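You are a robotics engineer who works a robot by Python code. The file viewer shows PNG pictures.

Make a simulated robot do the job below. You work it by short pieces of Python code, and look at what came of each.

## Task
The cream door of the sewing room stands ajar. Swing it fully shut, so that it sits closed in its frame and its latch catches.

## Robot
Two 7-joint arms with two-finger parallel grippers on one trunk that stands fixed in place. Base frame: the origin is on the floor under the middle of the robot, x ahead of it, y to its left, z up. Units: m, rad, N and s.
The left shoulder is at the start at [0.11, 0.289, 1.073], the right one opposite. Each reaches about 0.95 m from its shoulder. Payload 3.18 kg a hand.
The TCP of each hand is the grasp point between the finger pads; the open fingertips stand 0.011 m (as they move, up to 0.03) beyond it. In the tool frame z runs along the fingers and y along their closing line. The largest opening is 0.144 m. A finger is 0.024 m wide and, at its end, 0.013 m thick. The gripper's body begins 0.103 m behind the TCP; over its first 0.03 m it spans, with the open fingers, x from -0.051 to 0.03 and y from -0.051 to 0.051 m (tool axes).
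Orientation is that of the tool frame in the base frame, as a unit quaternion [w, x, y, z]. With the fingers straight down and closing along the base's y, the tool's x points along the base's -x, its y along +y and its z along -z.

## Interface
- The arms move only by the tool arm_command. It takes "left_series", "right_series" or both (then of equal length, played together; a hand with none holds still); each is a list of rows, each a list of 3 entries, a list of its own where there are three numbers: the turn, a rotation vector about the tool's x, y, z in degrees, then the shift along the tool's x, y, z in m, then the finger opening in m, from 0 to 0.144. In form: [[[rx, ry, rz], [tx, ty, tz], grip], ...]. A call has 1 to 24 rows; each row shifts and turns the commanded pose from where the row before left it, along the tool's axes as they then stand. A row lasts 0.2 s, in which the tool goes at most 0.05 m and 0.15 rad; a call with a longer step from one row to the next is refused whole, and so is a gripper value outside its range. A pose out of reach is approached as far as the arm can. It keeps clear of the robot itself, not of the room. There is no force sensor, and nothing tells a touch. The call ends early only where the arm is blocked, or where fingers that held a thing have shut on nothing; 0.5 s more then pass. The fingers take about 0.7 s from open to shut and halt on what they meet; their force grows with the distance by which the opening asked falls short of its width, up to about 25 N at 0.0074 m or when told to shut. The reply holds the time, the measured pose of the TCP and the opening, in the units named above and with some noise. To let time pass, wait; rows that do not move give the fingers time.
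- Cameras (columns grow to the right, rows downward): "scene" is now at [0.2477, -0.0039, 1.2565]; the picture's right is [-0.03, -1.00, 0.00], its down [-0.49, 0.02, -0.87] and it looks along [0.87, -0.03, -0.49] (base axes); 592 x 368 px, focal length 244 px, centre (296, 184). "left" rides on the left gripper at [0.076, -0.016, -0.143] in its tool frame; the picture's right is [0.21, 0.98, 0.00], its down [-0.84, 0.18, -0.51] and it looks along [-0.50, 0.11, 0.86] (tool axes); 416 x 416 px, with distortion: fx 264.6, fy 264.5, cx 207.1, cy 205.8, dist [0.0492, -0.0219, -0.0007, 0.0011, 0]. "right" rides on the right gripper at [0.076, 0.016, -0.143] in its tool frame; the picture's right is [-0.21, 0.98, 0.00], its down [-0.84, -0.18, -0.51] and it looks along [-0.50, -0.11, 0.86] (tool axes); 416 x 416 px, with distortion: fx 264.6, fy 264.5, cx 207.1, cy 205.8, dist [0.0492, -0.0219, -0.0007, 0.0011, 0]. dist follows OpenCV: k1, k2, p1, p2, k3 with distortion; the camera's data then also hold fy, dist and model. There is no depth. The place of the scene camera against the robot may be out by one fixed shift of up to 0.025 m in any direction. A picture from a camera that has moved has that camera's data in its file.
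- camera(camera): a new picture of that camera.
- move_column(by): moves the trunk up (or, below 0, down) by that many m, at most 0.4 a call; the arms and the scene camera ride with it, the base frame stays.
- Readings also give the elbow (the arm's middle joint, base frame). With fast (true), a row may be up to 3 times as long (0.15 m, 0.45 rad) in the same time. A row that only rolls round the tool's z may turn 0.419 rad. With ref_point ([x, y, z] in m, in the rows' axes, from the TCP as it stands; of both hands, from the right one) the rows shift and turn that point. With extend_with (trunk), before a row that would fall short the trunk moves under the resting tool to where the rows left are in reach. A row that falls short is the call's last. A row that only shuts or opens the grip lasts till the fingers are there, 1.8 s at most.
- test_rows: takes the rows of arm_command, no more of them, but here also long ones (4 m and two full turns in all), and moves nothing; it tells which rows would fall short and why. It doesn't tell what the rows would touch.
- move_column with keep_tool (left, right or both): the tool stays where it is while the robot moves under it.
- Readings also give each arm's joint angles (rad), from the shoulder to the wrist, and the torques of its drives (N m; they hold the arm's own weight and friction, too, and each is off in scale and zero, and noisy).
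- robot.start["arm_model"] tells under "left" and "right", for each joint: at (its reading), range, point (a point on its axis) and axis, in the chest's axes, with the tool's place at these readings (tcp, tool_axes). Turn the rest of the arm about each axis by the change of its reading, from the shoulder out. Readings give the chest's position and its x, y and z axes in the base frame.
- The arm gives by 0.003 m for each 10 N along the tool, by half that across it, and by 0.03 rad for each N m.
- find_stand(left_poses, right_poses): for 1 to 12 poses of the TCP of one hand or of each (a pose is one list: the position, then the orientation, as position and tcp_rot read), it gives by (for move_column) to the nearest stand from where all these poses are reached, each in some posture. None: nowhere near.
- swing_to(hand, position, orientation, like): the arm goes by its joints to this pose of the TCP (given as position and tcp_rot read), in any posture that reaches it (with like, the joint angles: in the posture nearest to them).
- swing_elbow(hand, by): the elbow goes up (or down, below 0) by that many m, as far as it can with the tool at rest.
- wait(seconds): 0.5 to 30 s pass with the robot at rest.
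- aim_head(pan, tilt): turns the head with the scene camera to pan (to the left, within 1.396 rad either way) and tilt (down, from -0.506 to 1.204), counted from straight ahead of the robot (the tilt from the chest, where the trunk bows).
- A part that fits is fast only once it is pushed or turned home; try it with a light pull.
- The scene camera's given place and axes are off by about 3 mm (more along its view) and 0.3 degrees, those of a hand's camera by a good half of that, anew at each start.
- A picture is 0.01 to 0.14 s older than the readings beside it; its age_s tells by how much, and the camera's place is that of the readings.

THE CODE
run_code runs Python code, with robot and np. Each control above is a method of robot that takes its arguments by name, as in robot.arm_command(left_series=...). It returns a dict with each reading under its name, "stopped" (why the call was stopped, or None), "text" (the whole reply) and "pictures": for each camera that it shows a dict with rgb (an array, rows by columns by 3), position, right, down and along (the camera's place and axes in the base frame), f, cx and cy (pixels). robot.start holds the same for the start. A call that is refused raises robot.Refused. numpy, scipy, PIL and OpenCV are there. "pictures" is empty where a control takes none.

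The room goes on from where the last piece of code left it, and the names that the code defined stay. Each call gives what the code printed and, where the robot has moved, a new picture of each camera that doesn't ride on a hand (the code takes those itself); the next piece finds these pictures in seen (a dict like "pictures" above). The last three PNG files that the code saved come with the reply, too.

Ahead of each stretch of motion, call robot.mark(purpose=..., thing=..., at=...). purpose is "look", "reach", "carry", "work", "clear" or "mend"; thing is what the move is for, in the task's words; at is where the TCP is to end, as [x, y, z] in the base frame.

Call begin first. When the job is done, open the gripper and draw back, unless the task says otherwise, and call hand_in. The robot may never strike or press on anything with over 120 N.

Request:
begin()

```text
The code runs in /workdir/runs/start0.
time: 0.0
left_position: [0.4615, 0.1789, 1.1297]
left_tcp_rot: [0.0, -0.001, 1.0, -0.001]
left_opening: 0.144
left_joint angles: [2.546, 0.632, -1.52, 1.815, -1.777, 2.344, -2.716]
left_joint torques: [16.34, -3.2, 6.11, -5.97, 0.17, -0.09, 0.01]
left_elbow: [0.3476, 0.4778, 1.272]
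right_position: [0.3703, -0.1957, 1.2175]
right_tcp_rot: [0.001, 0.0, 1.0, 0.0]
right_opening: 0.1436
right_joint angles: [2.775, 0.661, -1.468, 1.81, -1.696, 2.574, -2.801]
right_joint torques: [12.54, -3.33, 5.92, -6.92, 0.01, 0.15, 0.02]
right_elbow: [0.2957, -0.4892, 1.3182]
trunk travel left (down, up): [-0.158, 0.212]
chest position: [0.0905, 0.0002, 1.0784]
chest axes: [[0.957, -0.0002, -0.29], [0.0002, 1.0, 0.0], [0.29, -0.0001, 0.957]]
head pan, tilt: [-0.035, 0.51]
at 0 s; pictures: scene
```

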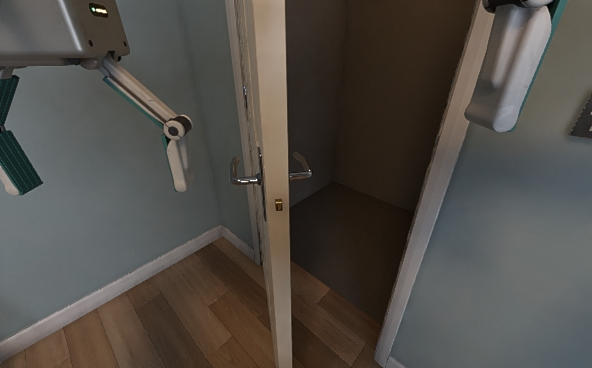

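```python
from PIL import Image
import cv2
print(robot.start.keys())
print(robot.start['arm_model'])
def show(p,name,s=2):
    im=Image.fromarray(p['rgb'].astype(np.uint8)); im=im.resize((im.width*s,im.height*s),Image.LANCZOS); im.save(name)
P={}
for c in ['scene','left','right']:
    r=robot.camera(camera=c); p=r['pictures'][c]; P[c]=p
    print({k:v for k,v in p.items() if k!='rgb'})
    show(p,c+'.png',3 if c=='scene' else 2)
```

```text
dict_keys(['stopped', 'text', 'time', 'left_position', 'left_tcp_rot', 'left_opening', 'left_joint angles', 'left_joint torques', 'left_elbow', 'right_position', 'right_tcp_rot', 'right_opening', 'right_joint angles', 'right_joint torques', 'right_elbow', 'trunk travel left (down, up)', 'chest position', 'chest axes', 'head pan, tilt', 'pictures', 'arm_model'])
{'left': {'at': [2.54696, 0.63216, -1.52105, 1.81584, -1.77657, 2.3445, -2.71538], 'range': [[-1.15192, 2.96706], [-0.40143, 2.56563], [-2.56563, 2.56563], [0.03491, 2.51327], [-2.86234, 2.86234], [-2.86234, 2.86234], [-3.00197, 3.00197]], 'point': [[0.02, 0.2156, 0.0], [0.02, 0.2886, 0.0], [0.0694, 0.3531, 0.073], [0.1936, 0.4785, 0.2594], [0.2279, 0.3908, 0.3201], [0.267, 0.1795, 0.3976], [0.2829, 0.1794, 0.3449]], 'axis': [[0.0, -1.0, 0.0], [-0.8283, 0.0, 0.5603], [-0.452, -0.5909, -0.6682], [0.8438, -0.0402, -0.5352], [-0.1712, 0.925, -0.3392], [0.1964, 0.79, 0.5808], [-0.2895, 0.0014, 0.9572]], 'slides': [False, False, False, False, False, False, False], 'tcp': [0.3397, 0.1791, 0.1573], 'tool_axes': [[-0.9572, -0.0024, -0.2895], [-0.0019, 1.0, -0.0021], [0.2895, -0.0014, -0.9572]]}, 'right': {'at': [2.77438, 0.66235, -1.46852, 1.80973, -1.69698, 2.57488, -2.8016], 'range': [[-1.15192, 2.96706], [-0.40143, 2.56563], [-2.56563, 2.56563], [0.03491, 2.51327], [-2.86234, 2.86234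], [-2.86234, 2.86234], [-3.00197, 3.00197]], 'point': [[0.02, -0.2156, 0.0], [0.02, -0.2886, 0.0], [0.0509, -0.3557, 0.0804], [0.1269, -0.4879, 0.2869], [0.1423, -0.4032, 0.3585], [0.1545, -0.1958, 0.4536], [0.1705, -0.1958, 0.4009]], 'axis': [[0.0, -1.0, 0.0], [0.9333, 0.0, -0.359], [0.2831, -0.615, 0.736], [-0.951, -0.0805, 0.2985], [0.0538, 0.9077, 0.4161], [-0.131, 0.8165, -0.5622], [0.2901, 0.0002, -0.957]], 'slides': [False, False, False, False, False, False, False], 'tcp': [0.2274, -0.1957, 0.2134], 'tool_axes': [[-0.957, 0.0003, -0.2901], [0.0003, 1.0, 0.0002], [0.2901, 0.0002, -0.957]]}}
{'position': array([ 0.2477, -0.0039,  1.2565]), 'right': array([-0.0343, -0.9994,  0.    ]), 'down': array([-0.4874,  0.0167, -0.873 ]), 'along': array([ 0.8725, -0.0299, -0.4877]), 'f': 244.2, 'cx': 296.0, 'cy': 184.0, 'age_s': 0.042}
{'position': array([0.3863, 0.1623, 1.2734]), 'right': array([-0.2114,  0.9774, -0.0014]), 'down': array([0.8419, 0.1829, 0.5077]), 'along': array([ 0.4964,  0.1062, -0.8616]), 'f': 264.6, 'cx': 207.1, 'cy': 205.8, 'fy': 264.5, 'dist': array([ 0.0492, -0.0219, -0.0007,  0.0011,  0.    ]), 'model': 'radial', 'age_s': 0.034}
{'position': array([ 0.295 , -0.1798,  1.3593]), 'right': array([ 0.2096,  0.9778, -0.0013]), 'down': array([ 0.8425, -0.1799,  0.5078]), 'along': array([ 0.4963, -0.1076, -0.8615]), 'f': 264.6, 'cx': 207.1, 'cy': 205.8, 'fy': 264.5, 'dist': array([ 0.0492, -0.0219, -0.0007,  0.0011,  0.    ]), 'model': 'radial', 'age_s': 0.053}
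at 0 s; pictures: scene.png, left.png, right.png
```

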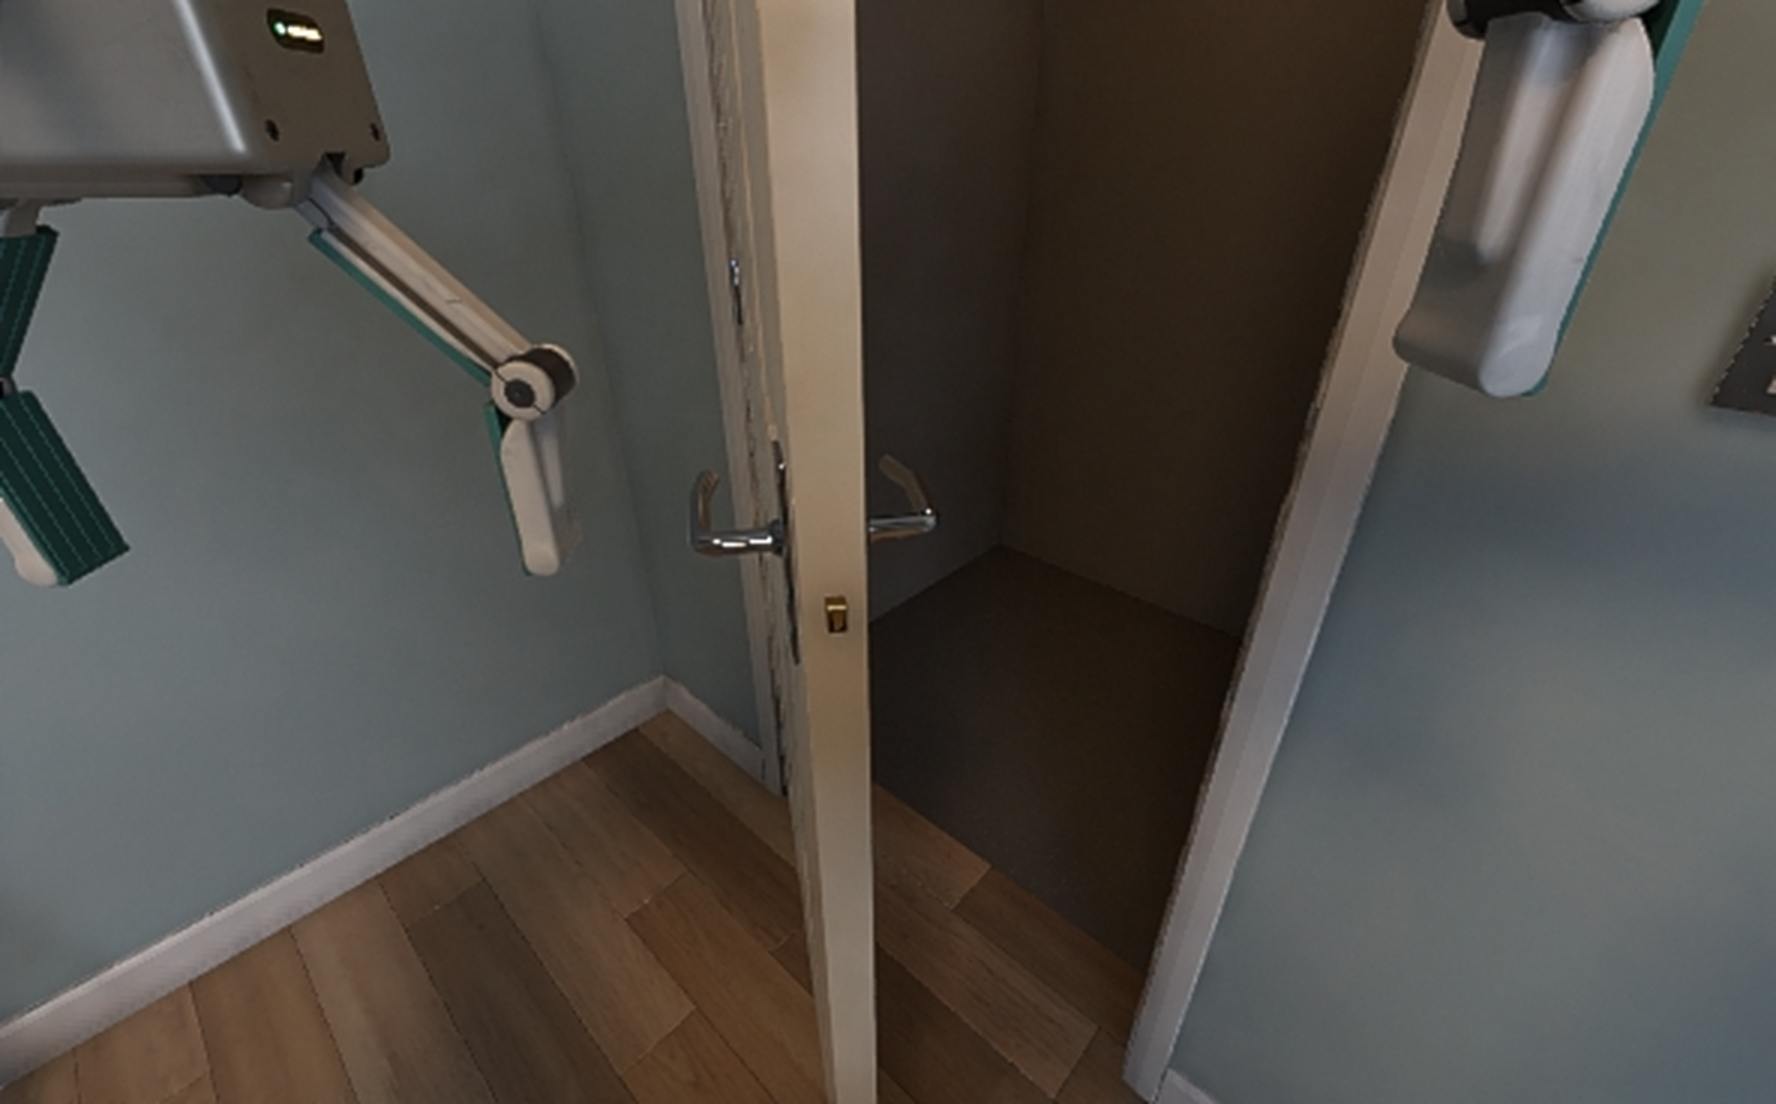

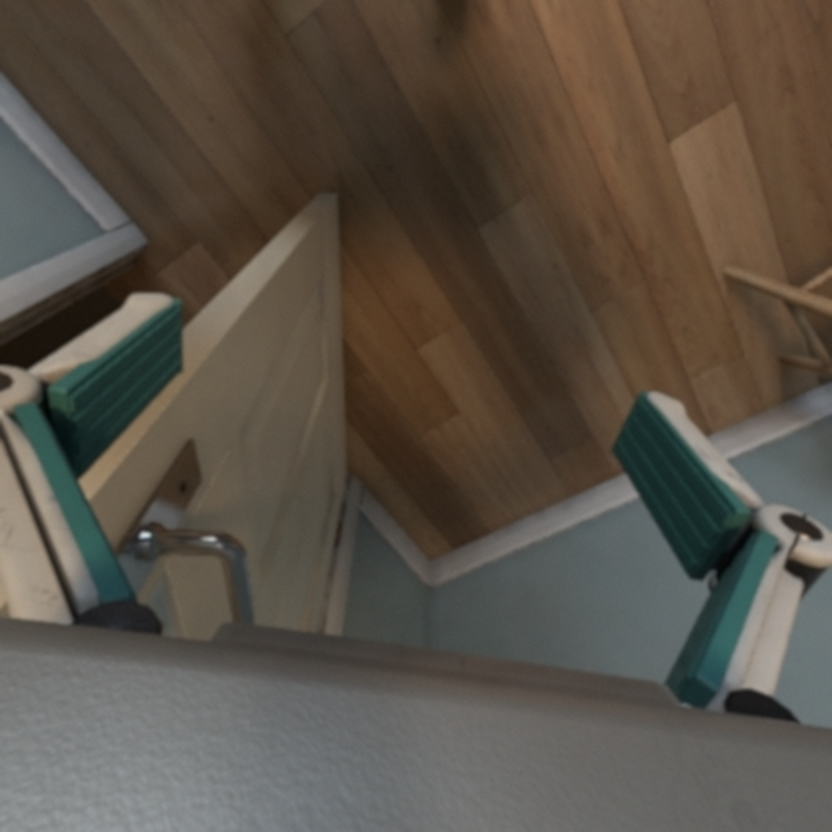

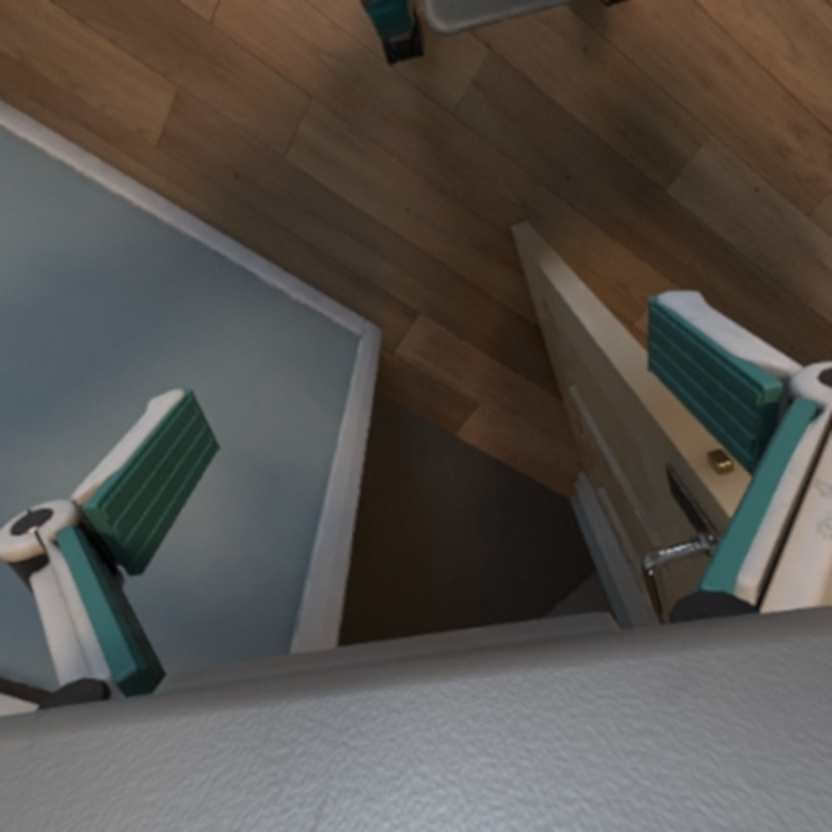

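```python
def ray(p,u,v):
    if 'dist' in p:
        K=np.array([[p['f'],0,p['cx']],[0,p['fy'],p['cy']],[0,0,1]])
        x,y=cv2.undistortPoints(np.array([[[u,v]]],float),K,np.array(p['dist'],float))[0,0]
    else: x,y=(u-p['cx'])/p['f'],(v-p['cy'])/p['f']
    d=x*p['right']+y*p['down']+p['along']; return np.array(p['position']),d/np.linalg.norm(d)
def onz(p,u,v,z=0):
    o,d=ray(p,u,v); return o+d*(z-o[2])/d[2]
def tri(*obs):
    A=np.zeros((3,3));b=np.zeros(3);R=[]
    for p,u,v in obs:
        o,d=ray(p,u,v);M=np.eye(3)-np.outer(d,d);A+=M;b+=M@o;R.append((o,M))
    x=np.linalg.solve(A,b); return x,[round(np.linalg.norm(M@(x-o)),4) for o,M in R]
def proj(p,X):
    X=np.atleast_2d(X)-p['position']; C=np.stack([X@p['right'],X@p['down'],X@p['along']],1)
    K=np.array([[p['f'],0,p['cx']],[0,p.get('fy',p['f']),p['cy']],[0,0,1]])
    return cv2.projectPoints(C,np.zeros(3),np.zeros(3),K,np.array(p.get('dist',np.zeros(5)),float))[0][:,0]
def crop(p,name,x0,y0,x1,y1,s=8,g=1.0,step=10):
    from PIL import ImageDraw
    a=(255*(p['rgb'][y0:y1,x0:x1]/255.)**g).astype(np.uint8)
    im=Image.fromarray(a).resize(((x1-x0)*s,(y1-y0)*s),Image.BICUBIC); d=ImageDraw.Draw(im)
    for x in range((x0+step-1)//step*step,x1,step):
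        d.line([((x-x0+.5)*s,0),((x-x0+.5)*s,8)],fill='yellow'); d.text(((x-x0+.5)*s+2,8),str(x),fill='yellow')
    for y in range((y0+step-1)//step*step,y1,step):
        d.line([(0,(y-y0+.5)*s),(8,(y-y0+.5)*s)],fill='yellow'); d.text((10,(y-y0+.5)*s-4),str(y),fill='yellow')
    im.save(name)
np.set_printoptions(precision=4,suppress=True)
S,L,Rr=P['scene'],P['left'],P['right']
print('door bottom L',onz(L,168,96.5,.008),onz(L,159,96.5,.008))
print('door bottom R',onz(Rr,256,113.5,.008),onz(Rr,263.5,110.5,.008))
print('latch',tri((S,278.5,204.5),(Rr,360,230.5)))
print('corner room',onz(S,222,236),onz(L,215,280))
print('right casing floor',onz(S,375,360),onz(Rr,190.5,165),onz(L,73,120))
print('left casing floor',onz(S,260,265),onz(L,177,238))
print('threshold',onz(S,292,261),onz(S,381,325),onz(Rr,190,197),onz(Rr,285,249))
print('lever bend',tri((S,234,181),(L,117,274)))
print('lever base',tri((S,259,179),(L,73,270)))
print('lever bend far',tri((S,310,173),(Rr,324,280)))
crop(S,'a.png',215,130,325,235,9,0.8)
crop(L,'b.png',30,200,190,330,7,0.8)
crop(Rr,'c.png',270,190,400,320,7,0.8)
```

```text
door bottom L [0.6024 0.0297 0.008 ] [ 0.611  -0.0093  0.008 ]
door bottom R [ 0.6116 -0.0055  0.008 ] [0.6056 0.0314 0.008 ]
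latch (array([0.5949, 0.0096, 1.0156]), [np.float64(0.0076), np.float64(0.0076)])
corner room [1.701  0.5119 0.    ] [1.6701 0.492  0.    ]
right casing floor [ 0.8216 -0.3877  0.    ] [ 0.8062 -0.384   0.    ] [ 0.8007 -0.3867  0.    ]
left casing floor [1.405  0.1949 0.    ] [1.3781 0.1899 0.    ]
threshold [ 1.4324 -0.0175  0.    ] [ 0.9814 -0.4703  0.    ] [ 0.9988 -0.4349  0.    ] [1.5063 0.0806 0.    ]
lever bend (array([0.6472, 0.1007, 1.0364]), [np.float64(0.0057), np.float64(0.0057)])
lever base (array([0.6427, 0.0526, 1.0431]), [np.float64(0.0045), np.float64(0.0045)])
lever bend far (array([ 0.6749, -0.0514,  1.0344]), [np.float64(0.0084), np.float64(0.0084)])
at 0 s; pictures: a.png, b.png, c.png
```

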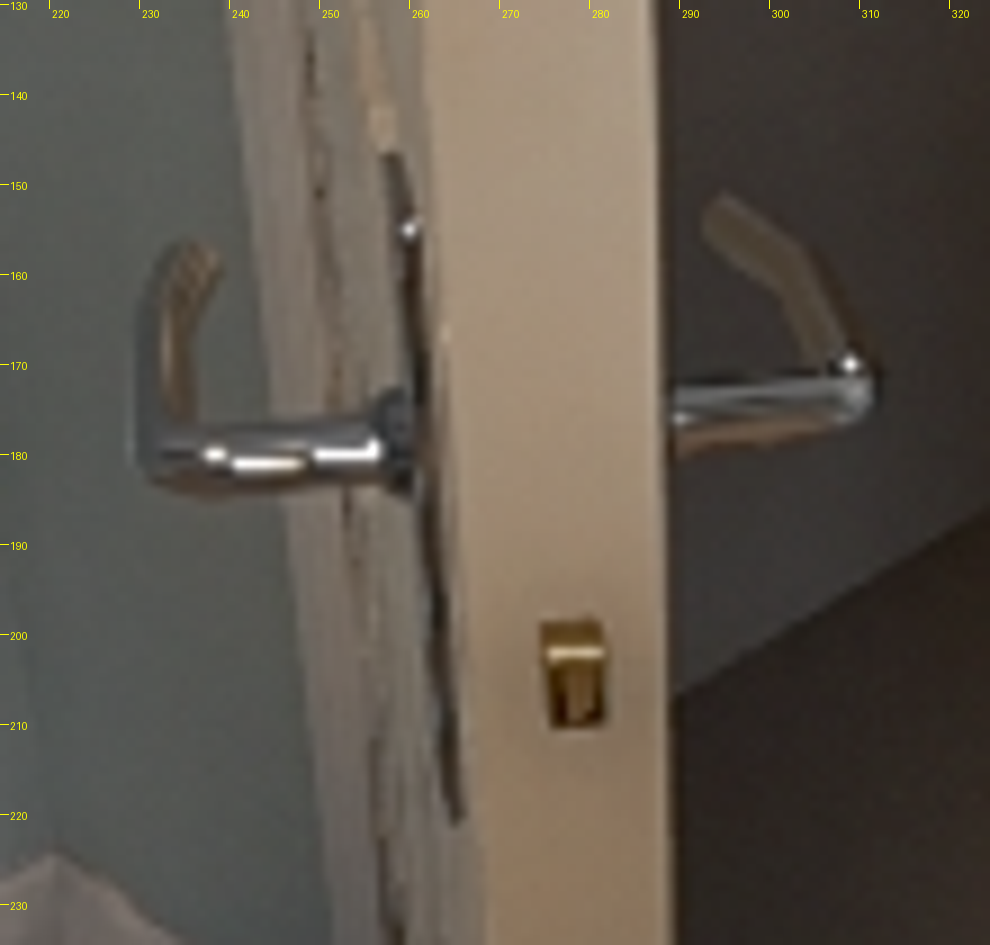

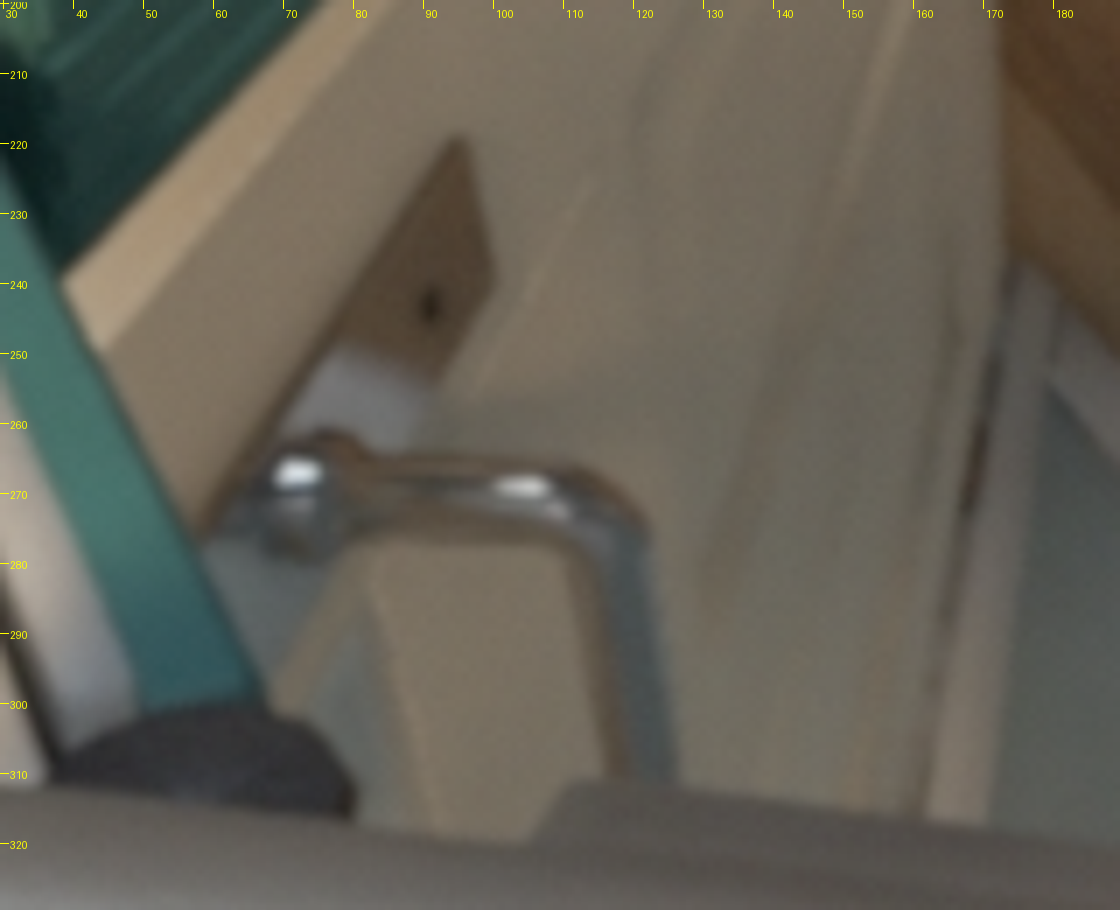

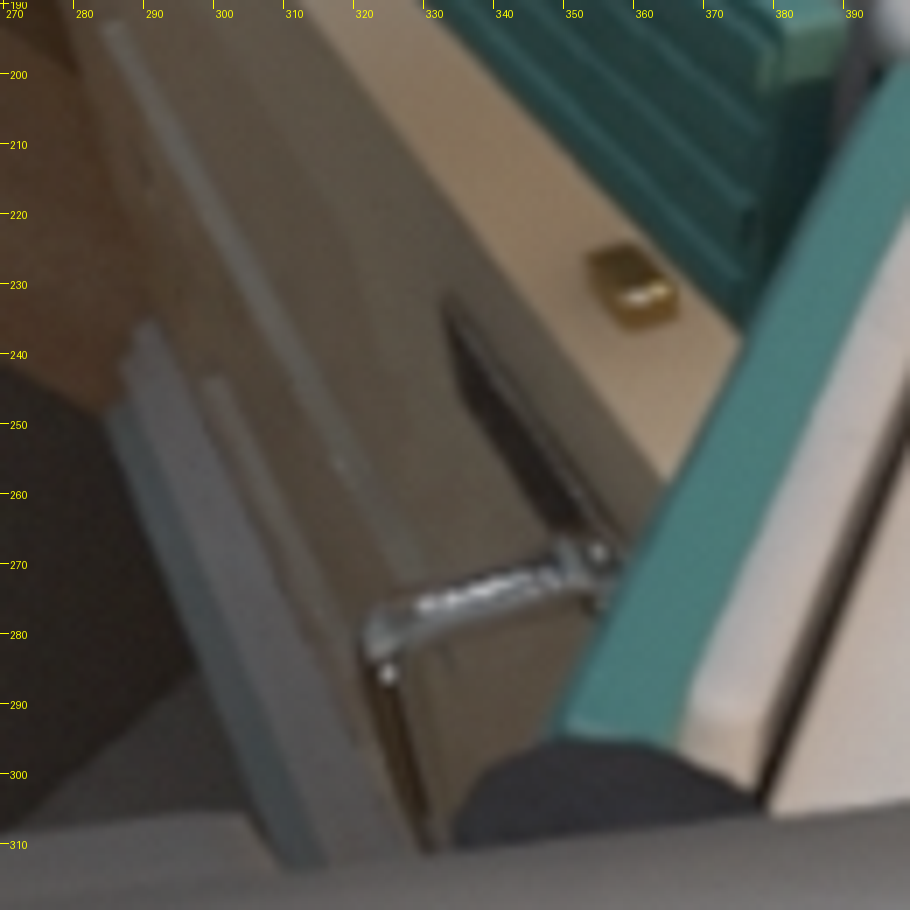

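```python
def avg(c,n=6):
    ps=[robot.camera(camera=c)['pictures'][c] for _ in range(n)]
    p=dict(ps[0]); p['rgb']=np.mean([q['rgb'].astype(float) for q in ps],0)
    for k in ['position','right','down','along']: p[k]=np.mean([q[k] for q in ps],0)
    return p
S,L,Rr=avg('scene'),avg('left'),avg('right')
crop(S,'a.png',205,60,305,290,5,0.7)
crop(L,'b.png',140,85,240,320,5,0.7)
crop(Rr,'c.png',130,95,310,330,5,0.6)
```

```text
at 0 s; pictures: a.png, b.png, c.png
```

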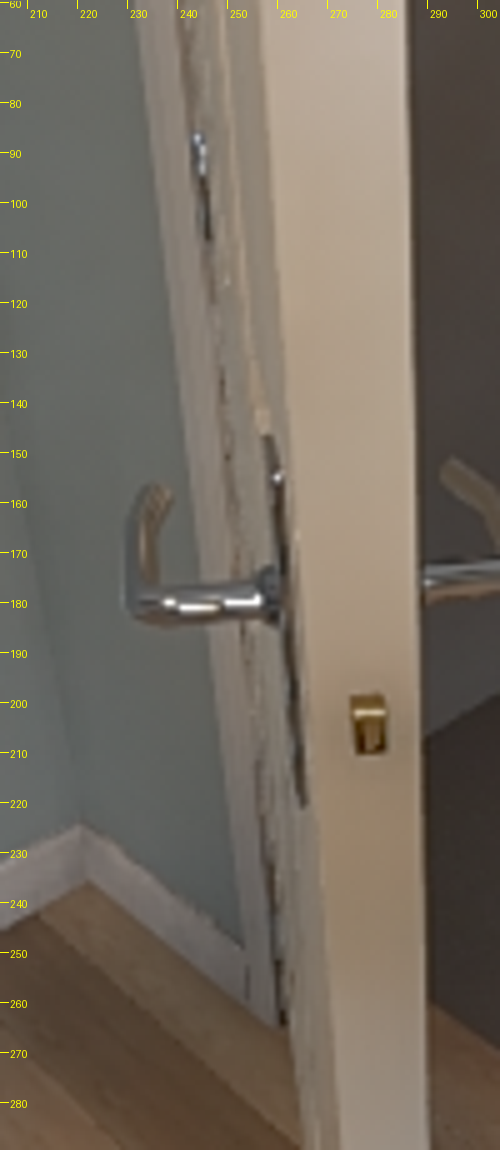

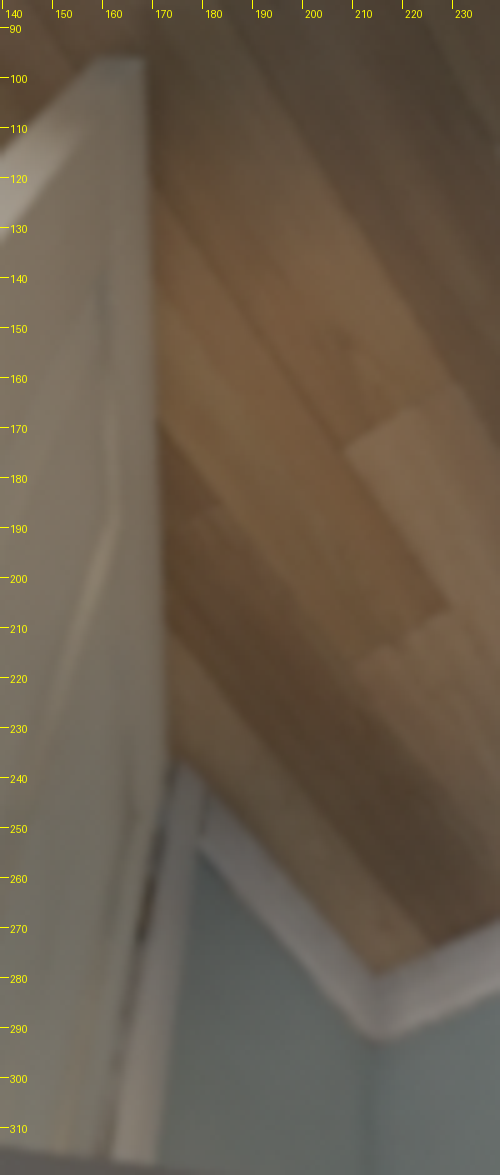

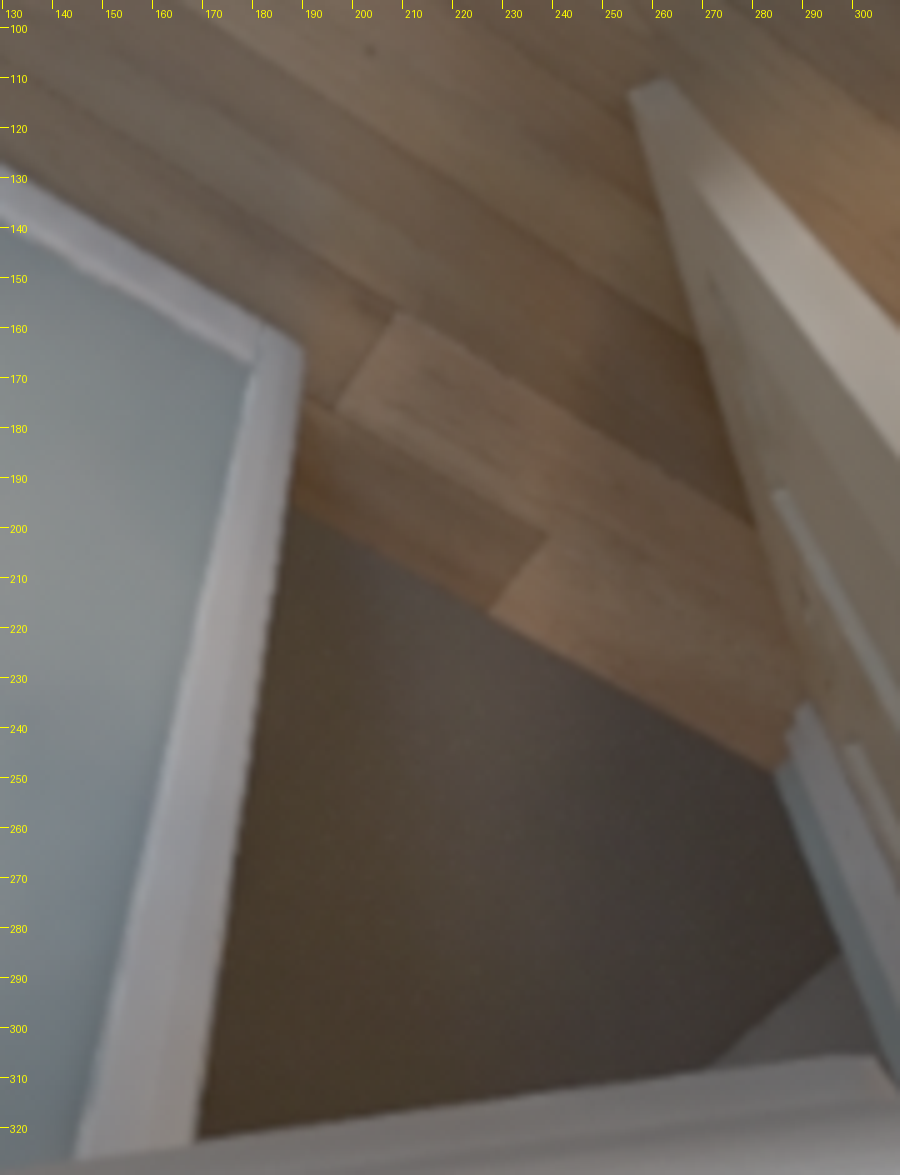

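```python
def ang(a,b): d=b-a; return np.degrees(np.arctan2(d[1],d[0])),np.linalg.norm(d[:2])
a=onz(L,168.7,96,.008); b=onz(L,173,235,.008); print('door L',a,b,ang(a,b))
a2=onz(Rr,255,113,.008); b2=onz(Rr,291,234,.008); print('door R',a2,b2,ang(a2,b2))
w0=onz(Rr,0,49.5); w1=onz(Rr,190.5,163.5); print('wall R',w0,w1,ang(w0,w1))
w2=onz(L,0,35.5); w3=onz(L,73.5,120); w4=onz(L,175.5,236.5); w5=onz(L,214.5,279.5); print('wall L',w2,w3,w4,w5,ang(w2,w5),ang(w3,w4))
t0=onz(Rr,188,196);t1=onz(Rr,284.5,249); print('thr',t0,t1,ang(t0,t1))
# hinge: vertical line by azimuth
def az(p,u,v):
    o,d=ray(p,u,v); return o[:2],d[:2]/np.linalg.norm(d[:2])
for p,u,v in [(L,169.3,265),(L,161,315),(S,245,96),(S,256.5,220)]:
    o,d=az(p,u,v); print('hinge y at x=1.37',o+d*(1.37-o[0])/d[0])
# vertical edges
for n,p,u,v in [('near edge',L,44,250),('near edge',L,84,200),('near edge',L,140,133),('near edge',S,262,150),('near edge',S,268,230),('far edge',S,288,150),('far edge',S,289.3,230),('far edge',Rr,364.5,260),('far edge',Rr,314,190),('near edge',Rr,309,161)]:
    o,d=az(p,u,v); print(n,o+d*(0.605-o[0])/d[0],d)
# right casing
for p,u,v in [(Rr,168.5,322),(Rr,188,196),(L,0,161),(S,375,358),(S,476,0)]:
    o,d=az(p,u,v); print('casing',o+d*(0.805-o[0])/d[0],d)
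from scipy.optimize import least_squares
pairs=[((278.3,204.5),Rr,(360,230.5),None),((233,181),L,(116.5,273),None),((259,178.5),L,(73,270.5),None),((308.7,173.5),Rr,(324,280.5),None),((222,235.5),L,(214.5,279.5),0),((375,359),Rr,(190.5,163.5),0),((375,359),L,(73.5,120),0),((330,289),Rr,(227.5,217),0),((318,303),Rr,(239.5,202),0),((260,265),L,(175.5,236.5),0),((208.5,305.5),L,(210,174),0)]
def res(s):
    Q=dict(S);Q['position']=S['position']+s;r=[]
    for uv,p,uv2,z in pairs:
        X=tri((Q,*uv),(p,*uv2))[0] if z is None else onz(p,*uv2)
        r+=list(proj(Q,X)[0]-uv)
    return np.r_[r,s/0.02]
o=least_squares(res,np.zeros(3),loss='soft_l1'); print(o.x,o.fun)
shift=o.x; S2=dict(S);S2['position']=S['position']+shift
for uv,p,uv2,z in pairs[:4]: print(tri((S2,*uv),(p,*uv2)))
```

```text
door L [0.5997 0.0324 0.008 ] [1.3549 0.1631 0.008 ] (np.float64(9.817185596764578), np.float64(0.7663621081628479))
door R [ 0.6083 -0.01    0.008 ] [1.3849 0.1237 0.008 ] (np.float64(9.76931543438328), np.float64(0.7880856147043879))
wall R [ 0.1197 -1.0655  0.    ] [ 0.7978 -0.3819  0.    ] (np.float64(45.22980608258719), np.float64(0.9628578129833699))
wall L [ 0.527  -0.6531  0.    ] [ 0.8002 -0.3845  0.    ] [1.3689 0.1794 0.    ] [1.6663 0.4877 0.    ] (np.float64(45.039503342218204), np.float64(1.6123332180457253)) (np.float64(44.75829668705405), np.float64(0.8008450709183506))
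thr [ 0.9899 -0.4447  0.    ] [ 1.5057  0.0774 -0.    ] (np.float64(45.34697615537386), np.float64(0.7339023701935039))
hinge y at x=1.37 [1.37   0.1729]
hinge y at x=1.37 [1.37   0.1757]
hinge y at x=1.37 [1.37   0.1799]
hinge y at x=1.37 [1.37   0.1829]
near edge [0.605  0.0312] [ 0.8577 -0.5142]
near edge [0.605  0.0298] [ 0.8553 -0.5182]
near edge [0.605 0.032] [ 0.8592 -0.5117]
near edge [0.605  0.0365] [0.9937 0.1124]
near edge [0.605  0.0361] [0.9938 0.1113]
far edge [ 0.605  -0.0037] [1.     0.0005]
far edge [ 0.605  -0.0036] [1.     0.0009]
far edge [ 0.605  -0.0117] [0.8791 0.4767]
far edge [ 0.605  -0.0076] [0.8742 0.4855]
near edge [0.605  0.0309] [0.8271 0.5621]
casing [ 0.805  -0.3804] [ 0.9306 -0.366 ]
casing [ 0.805  -0.3742] [ 0.9344 -0.3562]
casing [ 0.805  -0.3814] [ 0.6101 -0.7923]
casing [ 0.805  -0.3739] [ 0.8331 -0.5531]
casing [ 0.805  -0.3614] [ 0.8417 -0.54  ]
[-0.02   -0.0053 -0.0094] [-0.4329 -0.5472  0.3557 -0.5382  0.473  -0.8326 -0.1009 -0.111   1.8723
  0.7958 -1.8269  0.9435 -1.4344  0.3381  0.1103 -0.4586 -0.9192 -0.2705
  1.2202  0.8473 21.6704 30.1972 -0.9997 -0.2662 -0.4679]
(array([0.6022, 0.0112, 0.9965]), [np.float64(0.0013), np.float64(0.0013)])
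(array([0.6576, 0.1002, 1.0172]), [np.float64(0.0013), np.float64(0.0013)])
(array([0.6582, 0.0484, 1.0222]), [np.float64(0.0019), np.float64(0.0019)])
(array([ 0.6879, -0.0517,  1.0151]), [np.float64(0.0003), np.float64(0.0003)])
at 0 s; pictures: none, as the robot has not moved
```

```python
from scipy.spatial.transform import Rotation as Ro, Slerp
def q2R(q): return Ro.from_quat([q[1],q[2],q[3],q[0]])
def R2q(R): q=R.as_quat(); return [q[3],q[0],q[1],q[2]]
H=np.array([1.368,0.172,0]); th0=9.8; th1=45.1
def Rz(a): return Ro.from_euler('z',a,degrees=True)
def toolR(th):
    t=np.radians(th); z=np.array([np.sin(t),-np.cos(t),0]); y=np.array([0,0,-1.]); return Ro.from_matrix(np.stack([np.cross(y,z),y,z],1))
def rows_from(p,R,poses):
    rows=[]
    for p2,R2,g in poses:
        rows.append([[float(x) for x in (R.inv()*R2).as_rotvec(degrees=True)],[float(x) for x in R.inv().apply(p2-p)],float(g)]); p,R=p2,R2
    return rows
G=np.array([0.707,0.109,1.018])
def arc(G,th): return H+Rz(th-th0).apply(G-H)
p0=np.array(robot.start['left_position']);R0=q2R(robot.start['left_tcp_rot'])
Rg=toolR(th0); pre=G-0.085*Rg.apply([0,0,1])
print(pre,arc(G,th1),arc(G,th1+1.5))
print(robot.find_stand(left_poses=[list(pre)+R2q(Rg)]+[list(arc(G,t))+R2q(toolR(t)) for t in (th0,25,40,th1,th1+1.5)])['text'])
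def ease(n): s=np.arange(1,n+1)/n; return 0.5*s+0.5*(3*s*s-2*s**3)
sl=Slerp([0,1],Ro.concatenate([R0,Rg]))
app=[(p0+(pre-p0)*s+np.array([0,0.02,0])*np.sin(np.pi*s),sl(s),0.144+(0.07-0.144)*min(1,1.3*s)) for s in ease(14)]
full=app+[(G,Rg,0.07)]+[(arc(G,t),toolR(t),0.07) for t in (16,22,28,34,40,43,th1,th1+1.5)]
r=robot.test_rows(left_series=rows_from(p0,R0,full)); print(r)
```

```text
[0.6925 0.1928 1.018 ] [ 0.8649 -0.2614  1.018 ] [ 0.8765 -0.2744  1.018 ]
by: -0.1
{'stopped': None, 'text': "left hand would fall short: row 21, 23 (row 21: the arm would meet the robot's body; short by 0.009 m and 0.017 rad; the last pose is in reach with the trunk moved by -0.1 m; with extend_with the robot looks for a place from which the rows are in reach)", 'left hand would fall short': "row 21, 23 (row 21: the arm would meet the robot's body; short by 0.009 m and 0.017 rad; the last pose is in reach with the trunk moved by -0.1 m; with extend_with the robot looks for a place from which the rows are in reach)", 'pictures': {}}
at 0 s; pictures: scene
```

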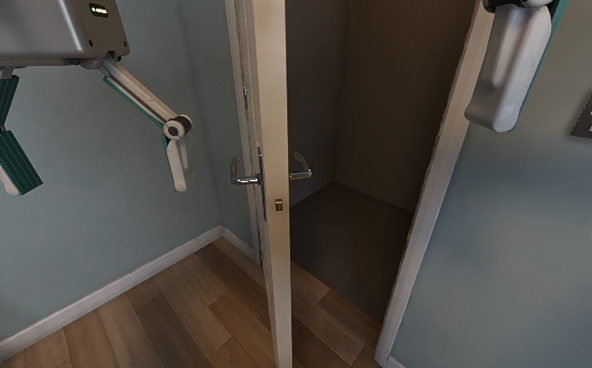

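```python
SP=np.array([0.6576,0.1002,1.018])
def lever_pose(G,th,phi):
    n=toolR(th0).apply([0,0,1]); Q=Ro.from_rotvec(-n*np.radians(phi))
    return arc(SP+Q.apply(G-SP),th),Rz(th-th0)*Q*toolR(th0)
for th,phi in [(45.1,0),(46.6,0),(48,0),(46.6,40),(48,40)]:
    p,R=lever_pose(G,th,phi); print(th,phi,p,robot.find_stand(left_poses=[list(pre)+R2q(Rg),list(p)+R2q(R)])['text'])
```

```text
45.1 0 [ 0.8649 -0.2614  1.018 ] by: -0.1
46.6 0 [ 0.8765 -0.2744  1.018 ] by: -0.1
48 0 [ 0.8875 -0.2863  1.018 ] by: None
46.6 40 [ 0.8684 -0.2829  0.9857] by: None
48 40 [ 0.8797 -0.295   0.9857] by: None
at 0 s; pictures: scene
```

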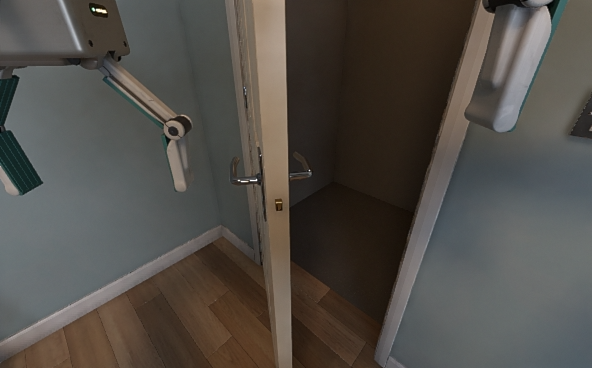

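```python
def lever_pose(G,th,phi,dl=0):
    n=toolR(th0).apply([0,0,1]); Q=Ro.from_rotvec(-n*np.radians(phi))
    return arc(SP+Q.apply(G-SP),th),Rz(th-th0)*Q*toolR(th0+dl)
for dl in (-10,0,10,20):
    out=[]
    for th,phi in [(45.1,0),(46.6,0),(48,0),(49.5,0),(46,35)]:
        p,R=lever_pose(G,th,phi,dl); out.append((th,phi,robot.find_stand(left_poses=[list(p)+R2q(R)])['text']))
    print(dl,out)
```

```text
-10 [(45.1, 0, 'by: -0.1'), (46.6, 0, 'by: -0.1'), (48, 0, 'by: None'), (49.5, 0, 'by: None'), (46, 35, 'by: -0.1')]
0 [(45.1, 0, 'by: -0.1'), (46.6, 0, 'by: -0.1'), (48, 0, 'by: None'), (49.5, 0, 'by: None'), (46, 35, 'by: -0.1')]
10 [(45.1, 0, 'by: None'), (46.6, 0, 'by: None'), (48, 0, 'by: None'), (49.5, 0, 'by: None'), (46, 35, 'by: None')]
20 [(45.1, 0, 'by: None'), (46.6, 0, 'by: None'), (48, 0, 'by: None'), (49.5, 0, 'by: None'), (46, 35, 'by: None')]
at 0 s; pictures: scene
```

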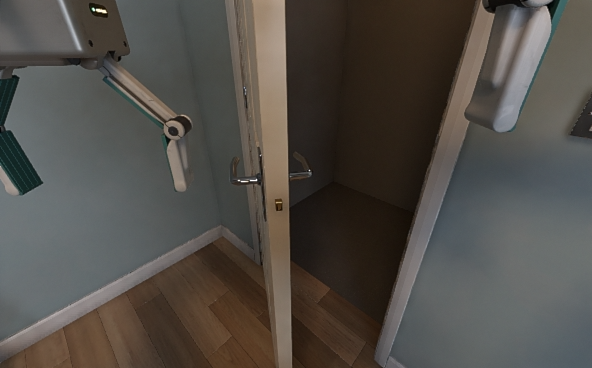

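```python
u0=np.array([np.cos(np.radians(th0)),np.sin(np.radians(th0)),0])
for s in (0.035,0.05,0.07):
  for dl in (-15,-5):
    out=[]
    for th in (46.6,47.3,48,48.7):
        p,R=lever_pose(SP+s*u0,th,0,dl); t=robot.find_stand(left_poses=[list(p)+R2q(R)])['text']; out.append((th,t))
        if 'None' in t: break
    print(s,dl,out)
# right hand at the closed door
for dl in (0,20):
    p,R=lever_pose(G,47,0,dl); print('right',robot.find_stand(right_poses=[list(p)+R2q(R)])['text'])
```

```text
0.035 -15 [(46.6, 'by: -0.1'), (47.3, 'by: None')]
0.035 -5 [(46.6, 'by: None')]
0.05 -15 [(46.6, 'by: None')]
0.05 -5 [(46.6, 'by: None')]
0.07 -15 [(46.6, 'by: None')]
0.07 -5 [(46.6, 'by: None')]
right by: -0.1
right by: 0.0
at 0 s; pictures: scene
```

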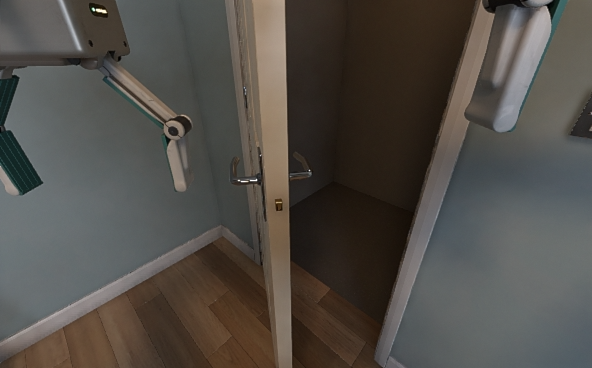

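```python
import time
t0=time.time()
for z in (1.07,0.97,0.92):
    out=[]
    for x in (1.05,1.065,1.08,1.095,1.11,1.125):
        t=robot.find_stand(left_poses=[[x,0.289,z]+R2q(toolR(90))])['text']; out.append((x,t))
        if 'None' in t: break
    print(z,out,time.time()-t0)
```

```text
1.07 [(1.05, 'by: -0.1'), (1.065, 'by: -0.1'), (1.08, 'by: -0.1'), (1.095, 'by: None')] 0.4177093505859375
0.97 [(1.05, 'by: -0.1'), (1.065, 'by: -0.1'), (1.08, 'by: -0.1'), (1.095, 'by: None')] 0.832434892654419
0.92 [(1.05, 'by: -0.1'), (1.065, 'by: -0.1'), (1.08, 'by: -0.1'), (1.095, 'by: None')] 1.253675937652588
at 0 s; pictures: scene
```

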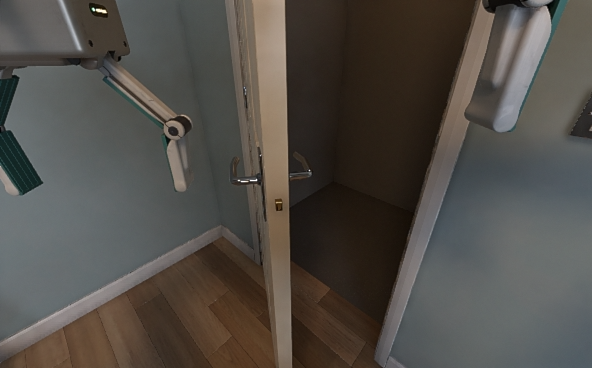

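```python
robot.mark(purpose="reach",thing="the cream door's lever handle",at=[0.707,0.109,1.018])
r=robot.move_column(by=-0.13); print(r['text'])
S3,L3,R3=avg('scene',3),avg('left',3),avg('right',3)
show(L3,'a.png');show(R3,'b.png')
```

```text
time: 2.3
left_position: [0.4622, 0.1788, 1.0016]
left_tcp_rot: [-0.002, -0.002, 1.0, -0.001]
left_opening: 0.144
left_joint angles: [2.95, 0.656, -1.253, 2.0, -1.773, 2.485, -2.543]
left_joint torques: [15.25, -3.59, 4.71, -6.71, 0.09, 0.08, -0.03]
left_elbow: [0.4407, 0.4869, 1.117]
right_position: [0.4087, -0.1952, 1.0567]
right_tcp_rot: [-0.066, 0.001, 0.998, 0.002]
right_opening: 0.1436
right_joint angles: [2.948, 0.627, -1.089, 1.909, -1.866, 2.855, -2.716]
right_joint torques: [15.33, -2.56, 5.9, -6.33, 0.16, 0.36, -0.02]
right_elbow: [0.4409, -0.4818, 1.1204]
trunk travel left (down, up): [-0.028, 0.342]
chest position: [0.177, 0.0006, 0.9496]
chest axes: [[0.7116, 0.0, -0.7026], [0.0, 1.0, 0.0], [0.7026, 0.0, 0.7116]]
head pan, tilt: [-0.035, 0.51]
the right hand was carried 0.038 m aside
at 2 s; pictures: scene, a.png, b.png
```

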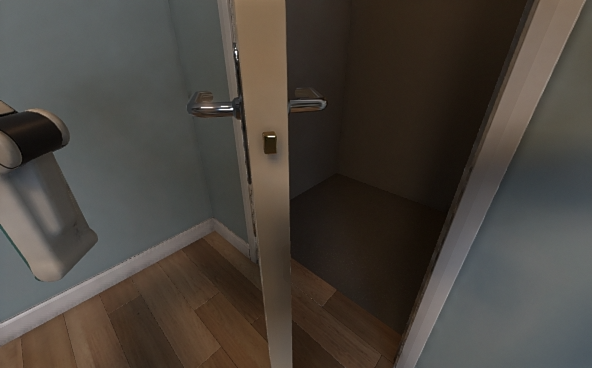

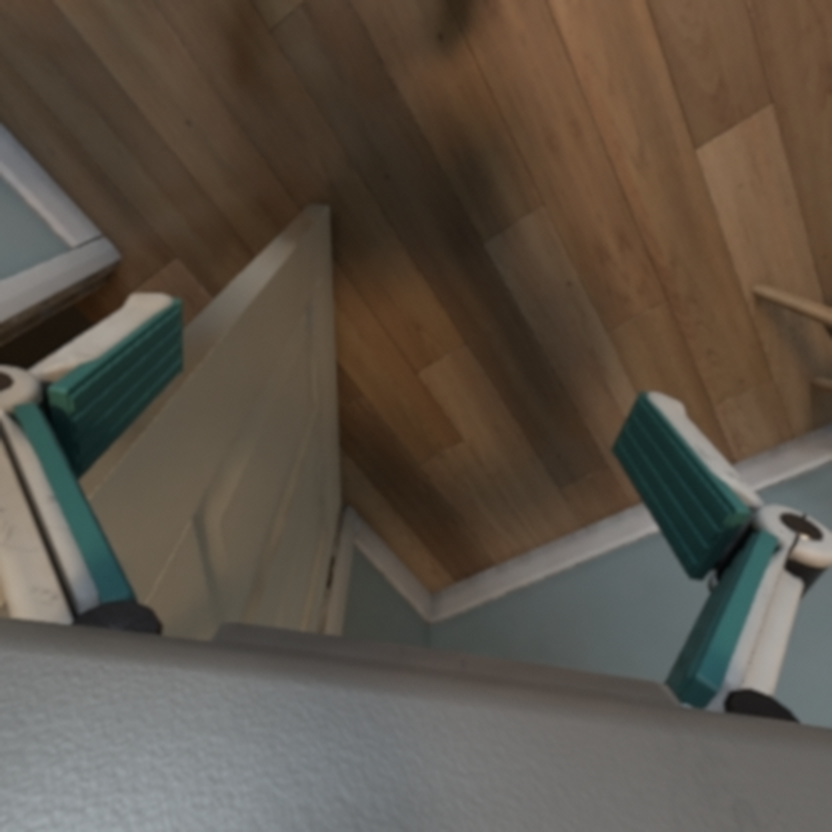

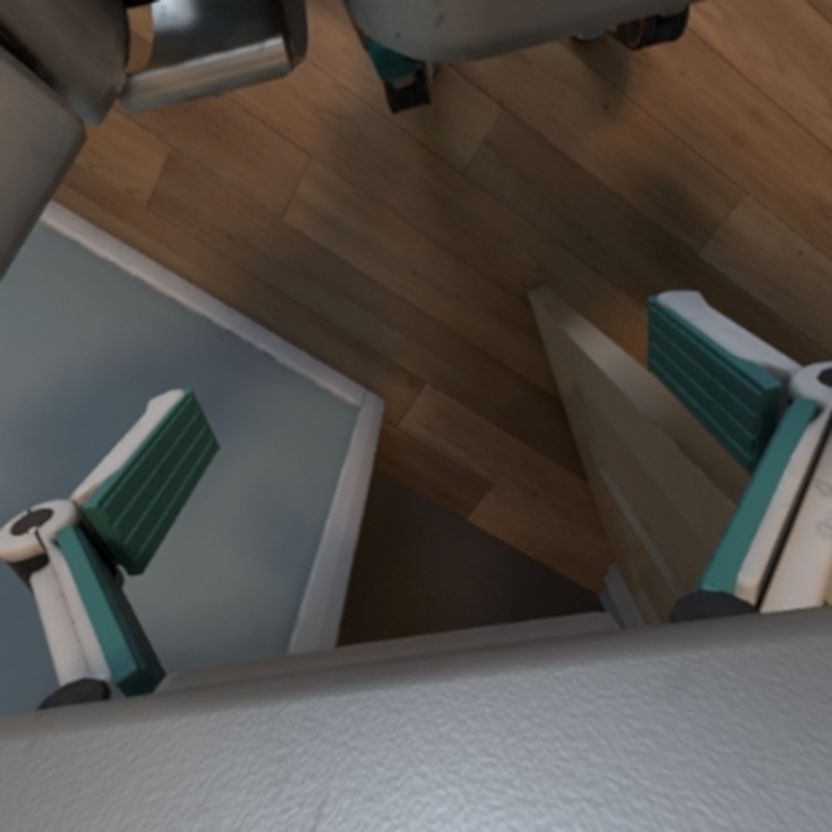

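```python
print({k:v for k,v in S3.items() if k!='rgb'})
crop(S3,'a.png',175,70,335,180,7,0.7)
S4=dict(S3);S4['position']=S3['position']+shift
print('latch',tri((S4,269.5,142.5),(S2,278.3,204.5),(Rr,360,230.5)))
print('bend',tri((S4,194,109),(S2,233,181),(L,116.5,273)))
print('base',tri((S4,237,107.5),(S2,259,178.5),(L,73,270.5)))
print('tip',tri((S4,207,96),(S2,236,158.5)))
cur=r
p0=np.array(cur['left_position']);R0=q2R(cur['left_tcp_rot'])
for dl in (0,-8):
    Rg=toolR(th0+dl); pre=G-0.085*Rg.apply([0,0,1])
    sl=Slerp([0,1],Ro.concatenate([R0,Rg]))
    app=[(p0+(pre-p0)*s+np.array([0,0.02,0])*np.sin(np.pi*s),sl(s),0.144+(0.07-0.144)*min(1,1.3*s)) for s in ease(10)]
    full=app+[(G,Rg,0.07)]+[(arc(G,t),toolR(t+dl),0.07) for t in (16,22,28,34,40,43,th1,46.6,48,49,50,51)]
    print(dl,robot.test_rows(left_series=rows_from(p0,R0,full))['text'])
```

```text
{'position': array([ 0.3817, -0.0038,  1.0928]), 'right': array([-0.034 , -0.9994,  0.    ]), 'down': array([-0.4881,  0.0166, -0.8727]), 'along': array([ 0.8721, -0.0297, -0.4883]), 'f': 244.2, 'cx': 296.0, 'cy': 184.0, 'age_s': 0.022}
latch (array([0.6004, 0.0104, 0.9983]), [np.float64(0.0007), np.float64(0.0016), np.float64(0.0013)])
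bend (array([0.6552, 0.0999, 1.0197]), [np.float64(0.0014), np.float64(0.0021), np.float64(0.0009)])
base (array([0.6576, 0.049 , 1.0224]), [np.float64(0.0011), np.float64(0.0015), np.float64(0.0024)])
tip (array([0.7668, 0.1154, 1.0174]), [np.float64(0.0009), np.float64(0.0009)])
0 left hand would fall short: row 18, 20, 21, 22, 23 (row 18: the arm would meet the robot's body; short by 0.025 m and 0.035 rad; no clear posture reaches the last pose from here; with extend_with the robot looks for a place from which the rows are in reach)
-8 left hand would fall short: row 19, 20, 21, 22, 23 (row 19: the arm would meet the robot's body; short by 0.006 m and 0.0 rad; no clear posture reaches the last pose from here; with extend_with the robot looks for a place from which the rows are in reach)
at 2 s; pictures: scene, a.png
```

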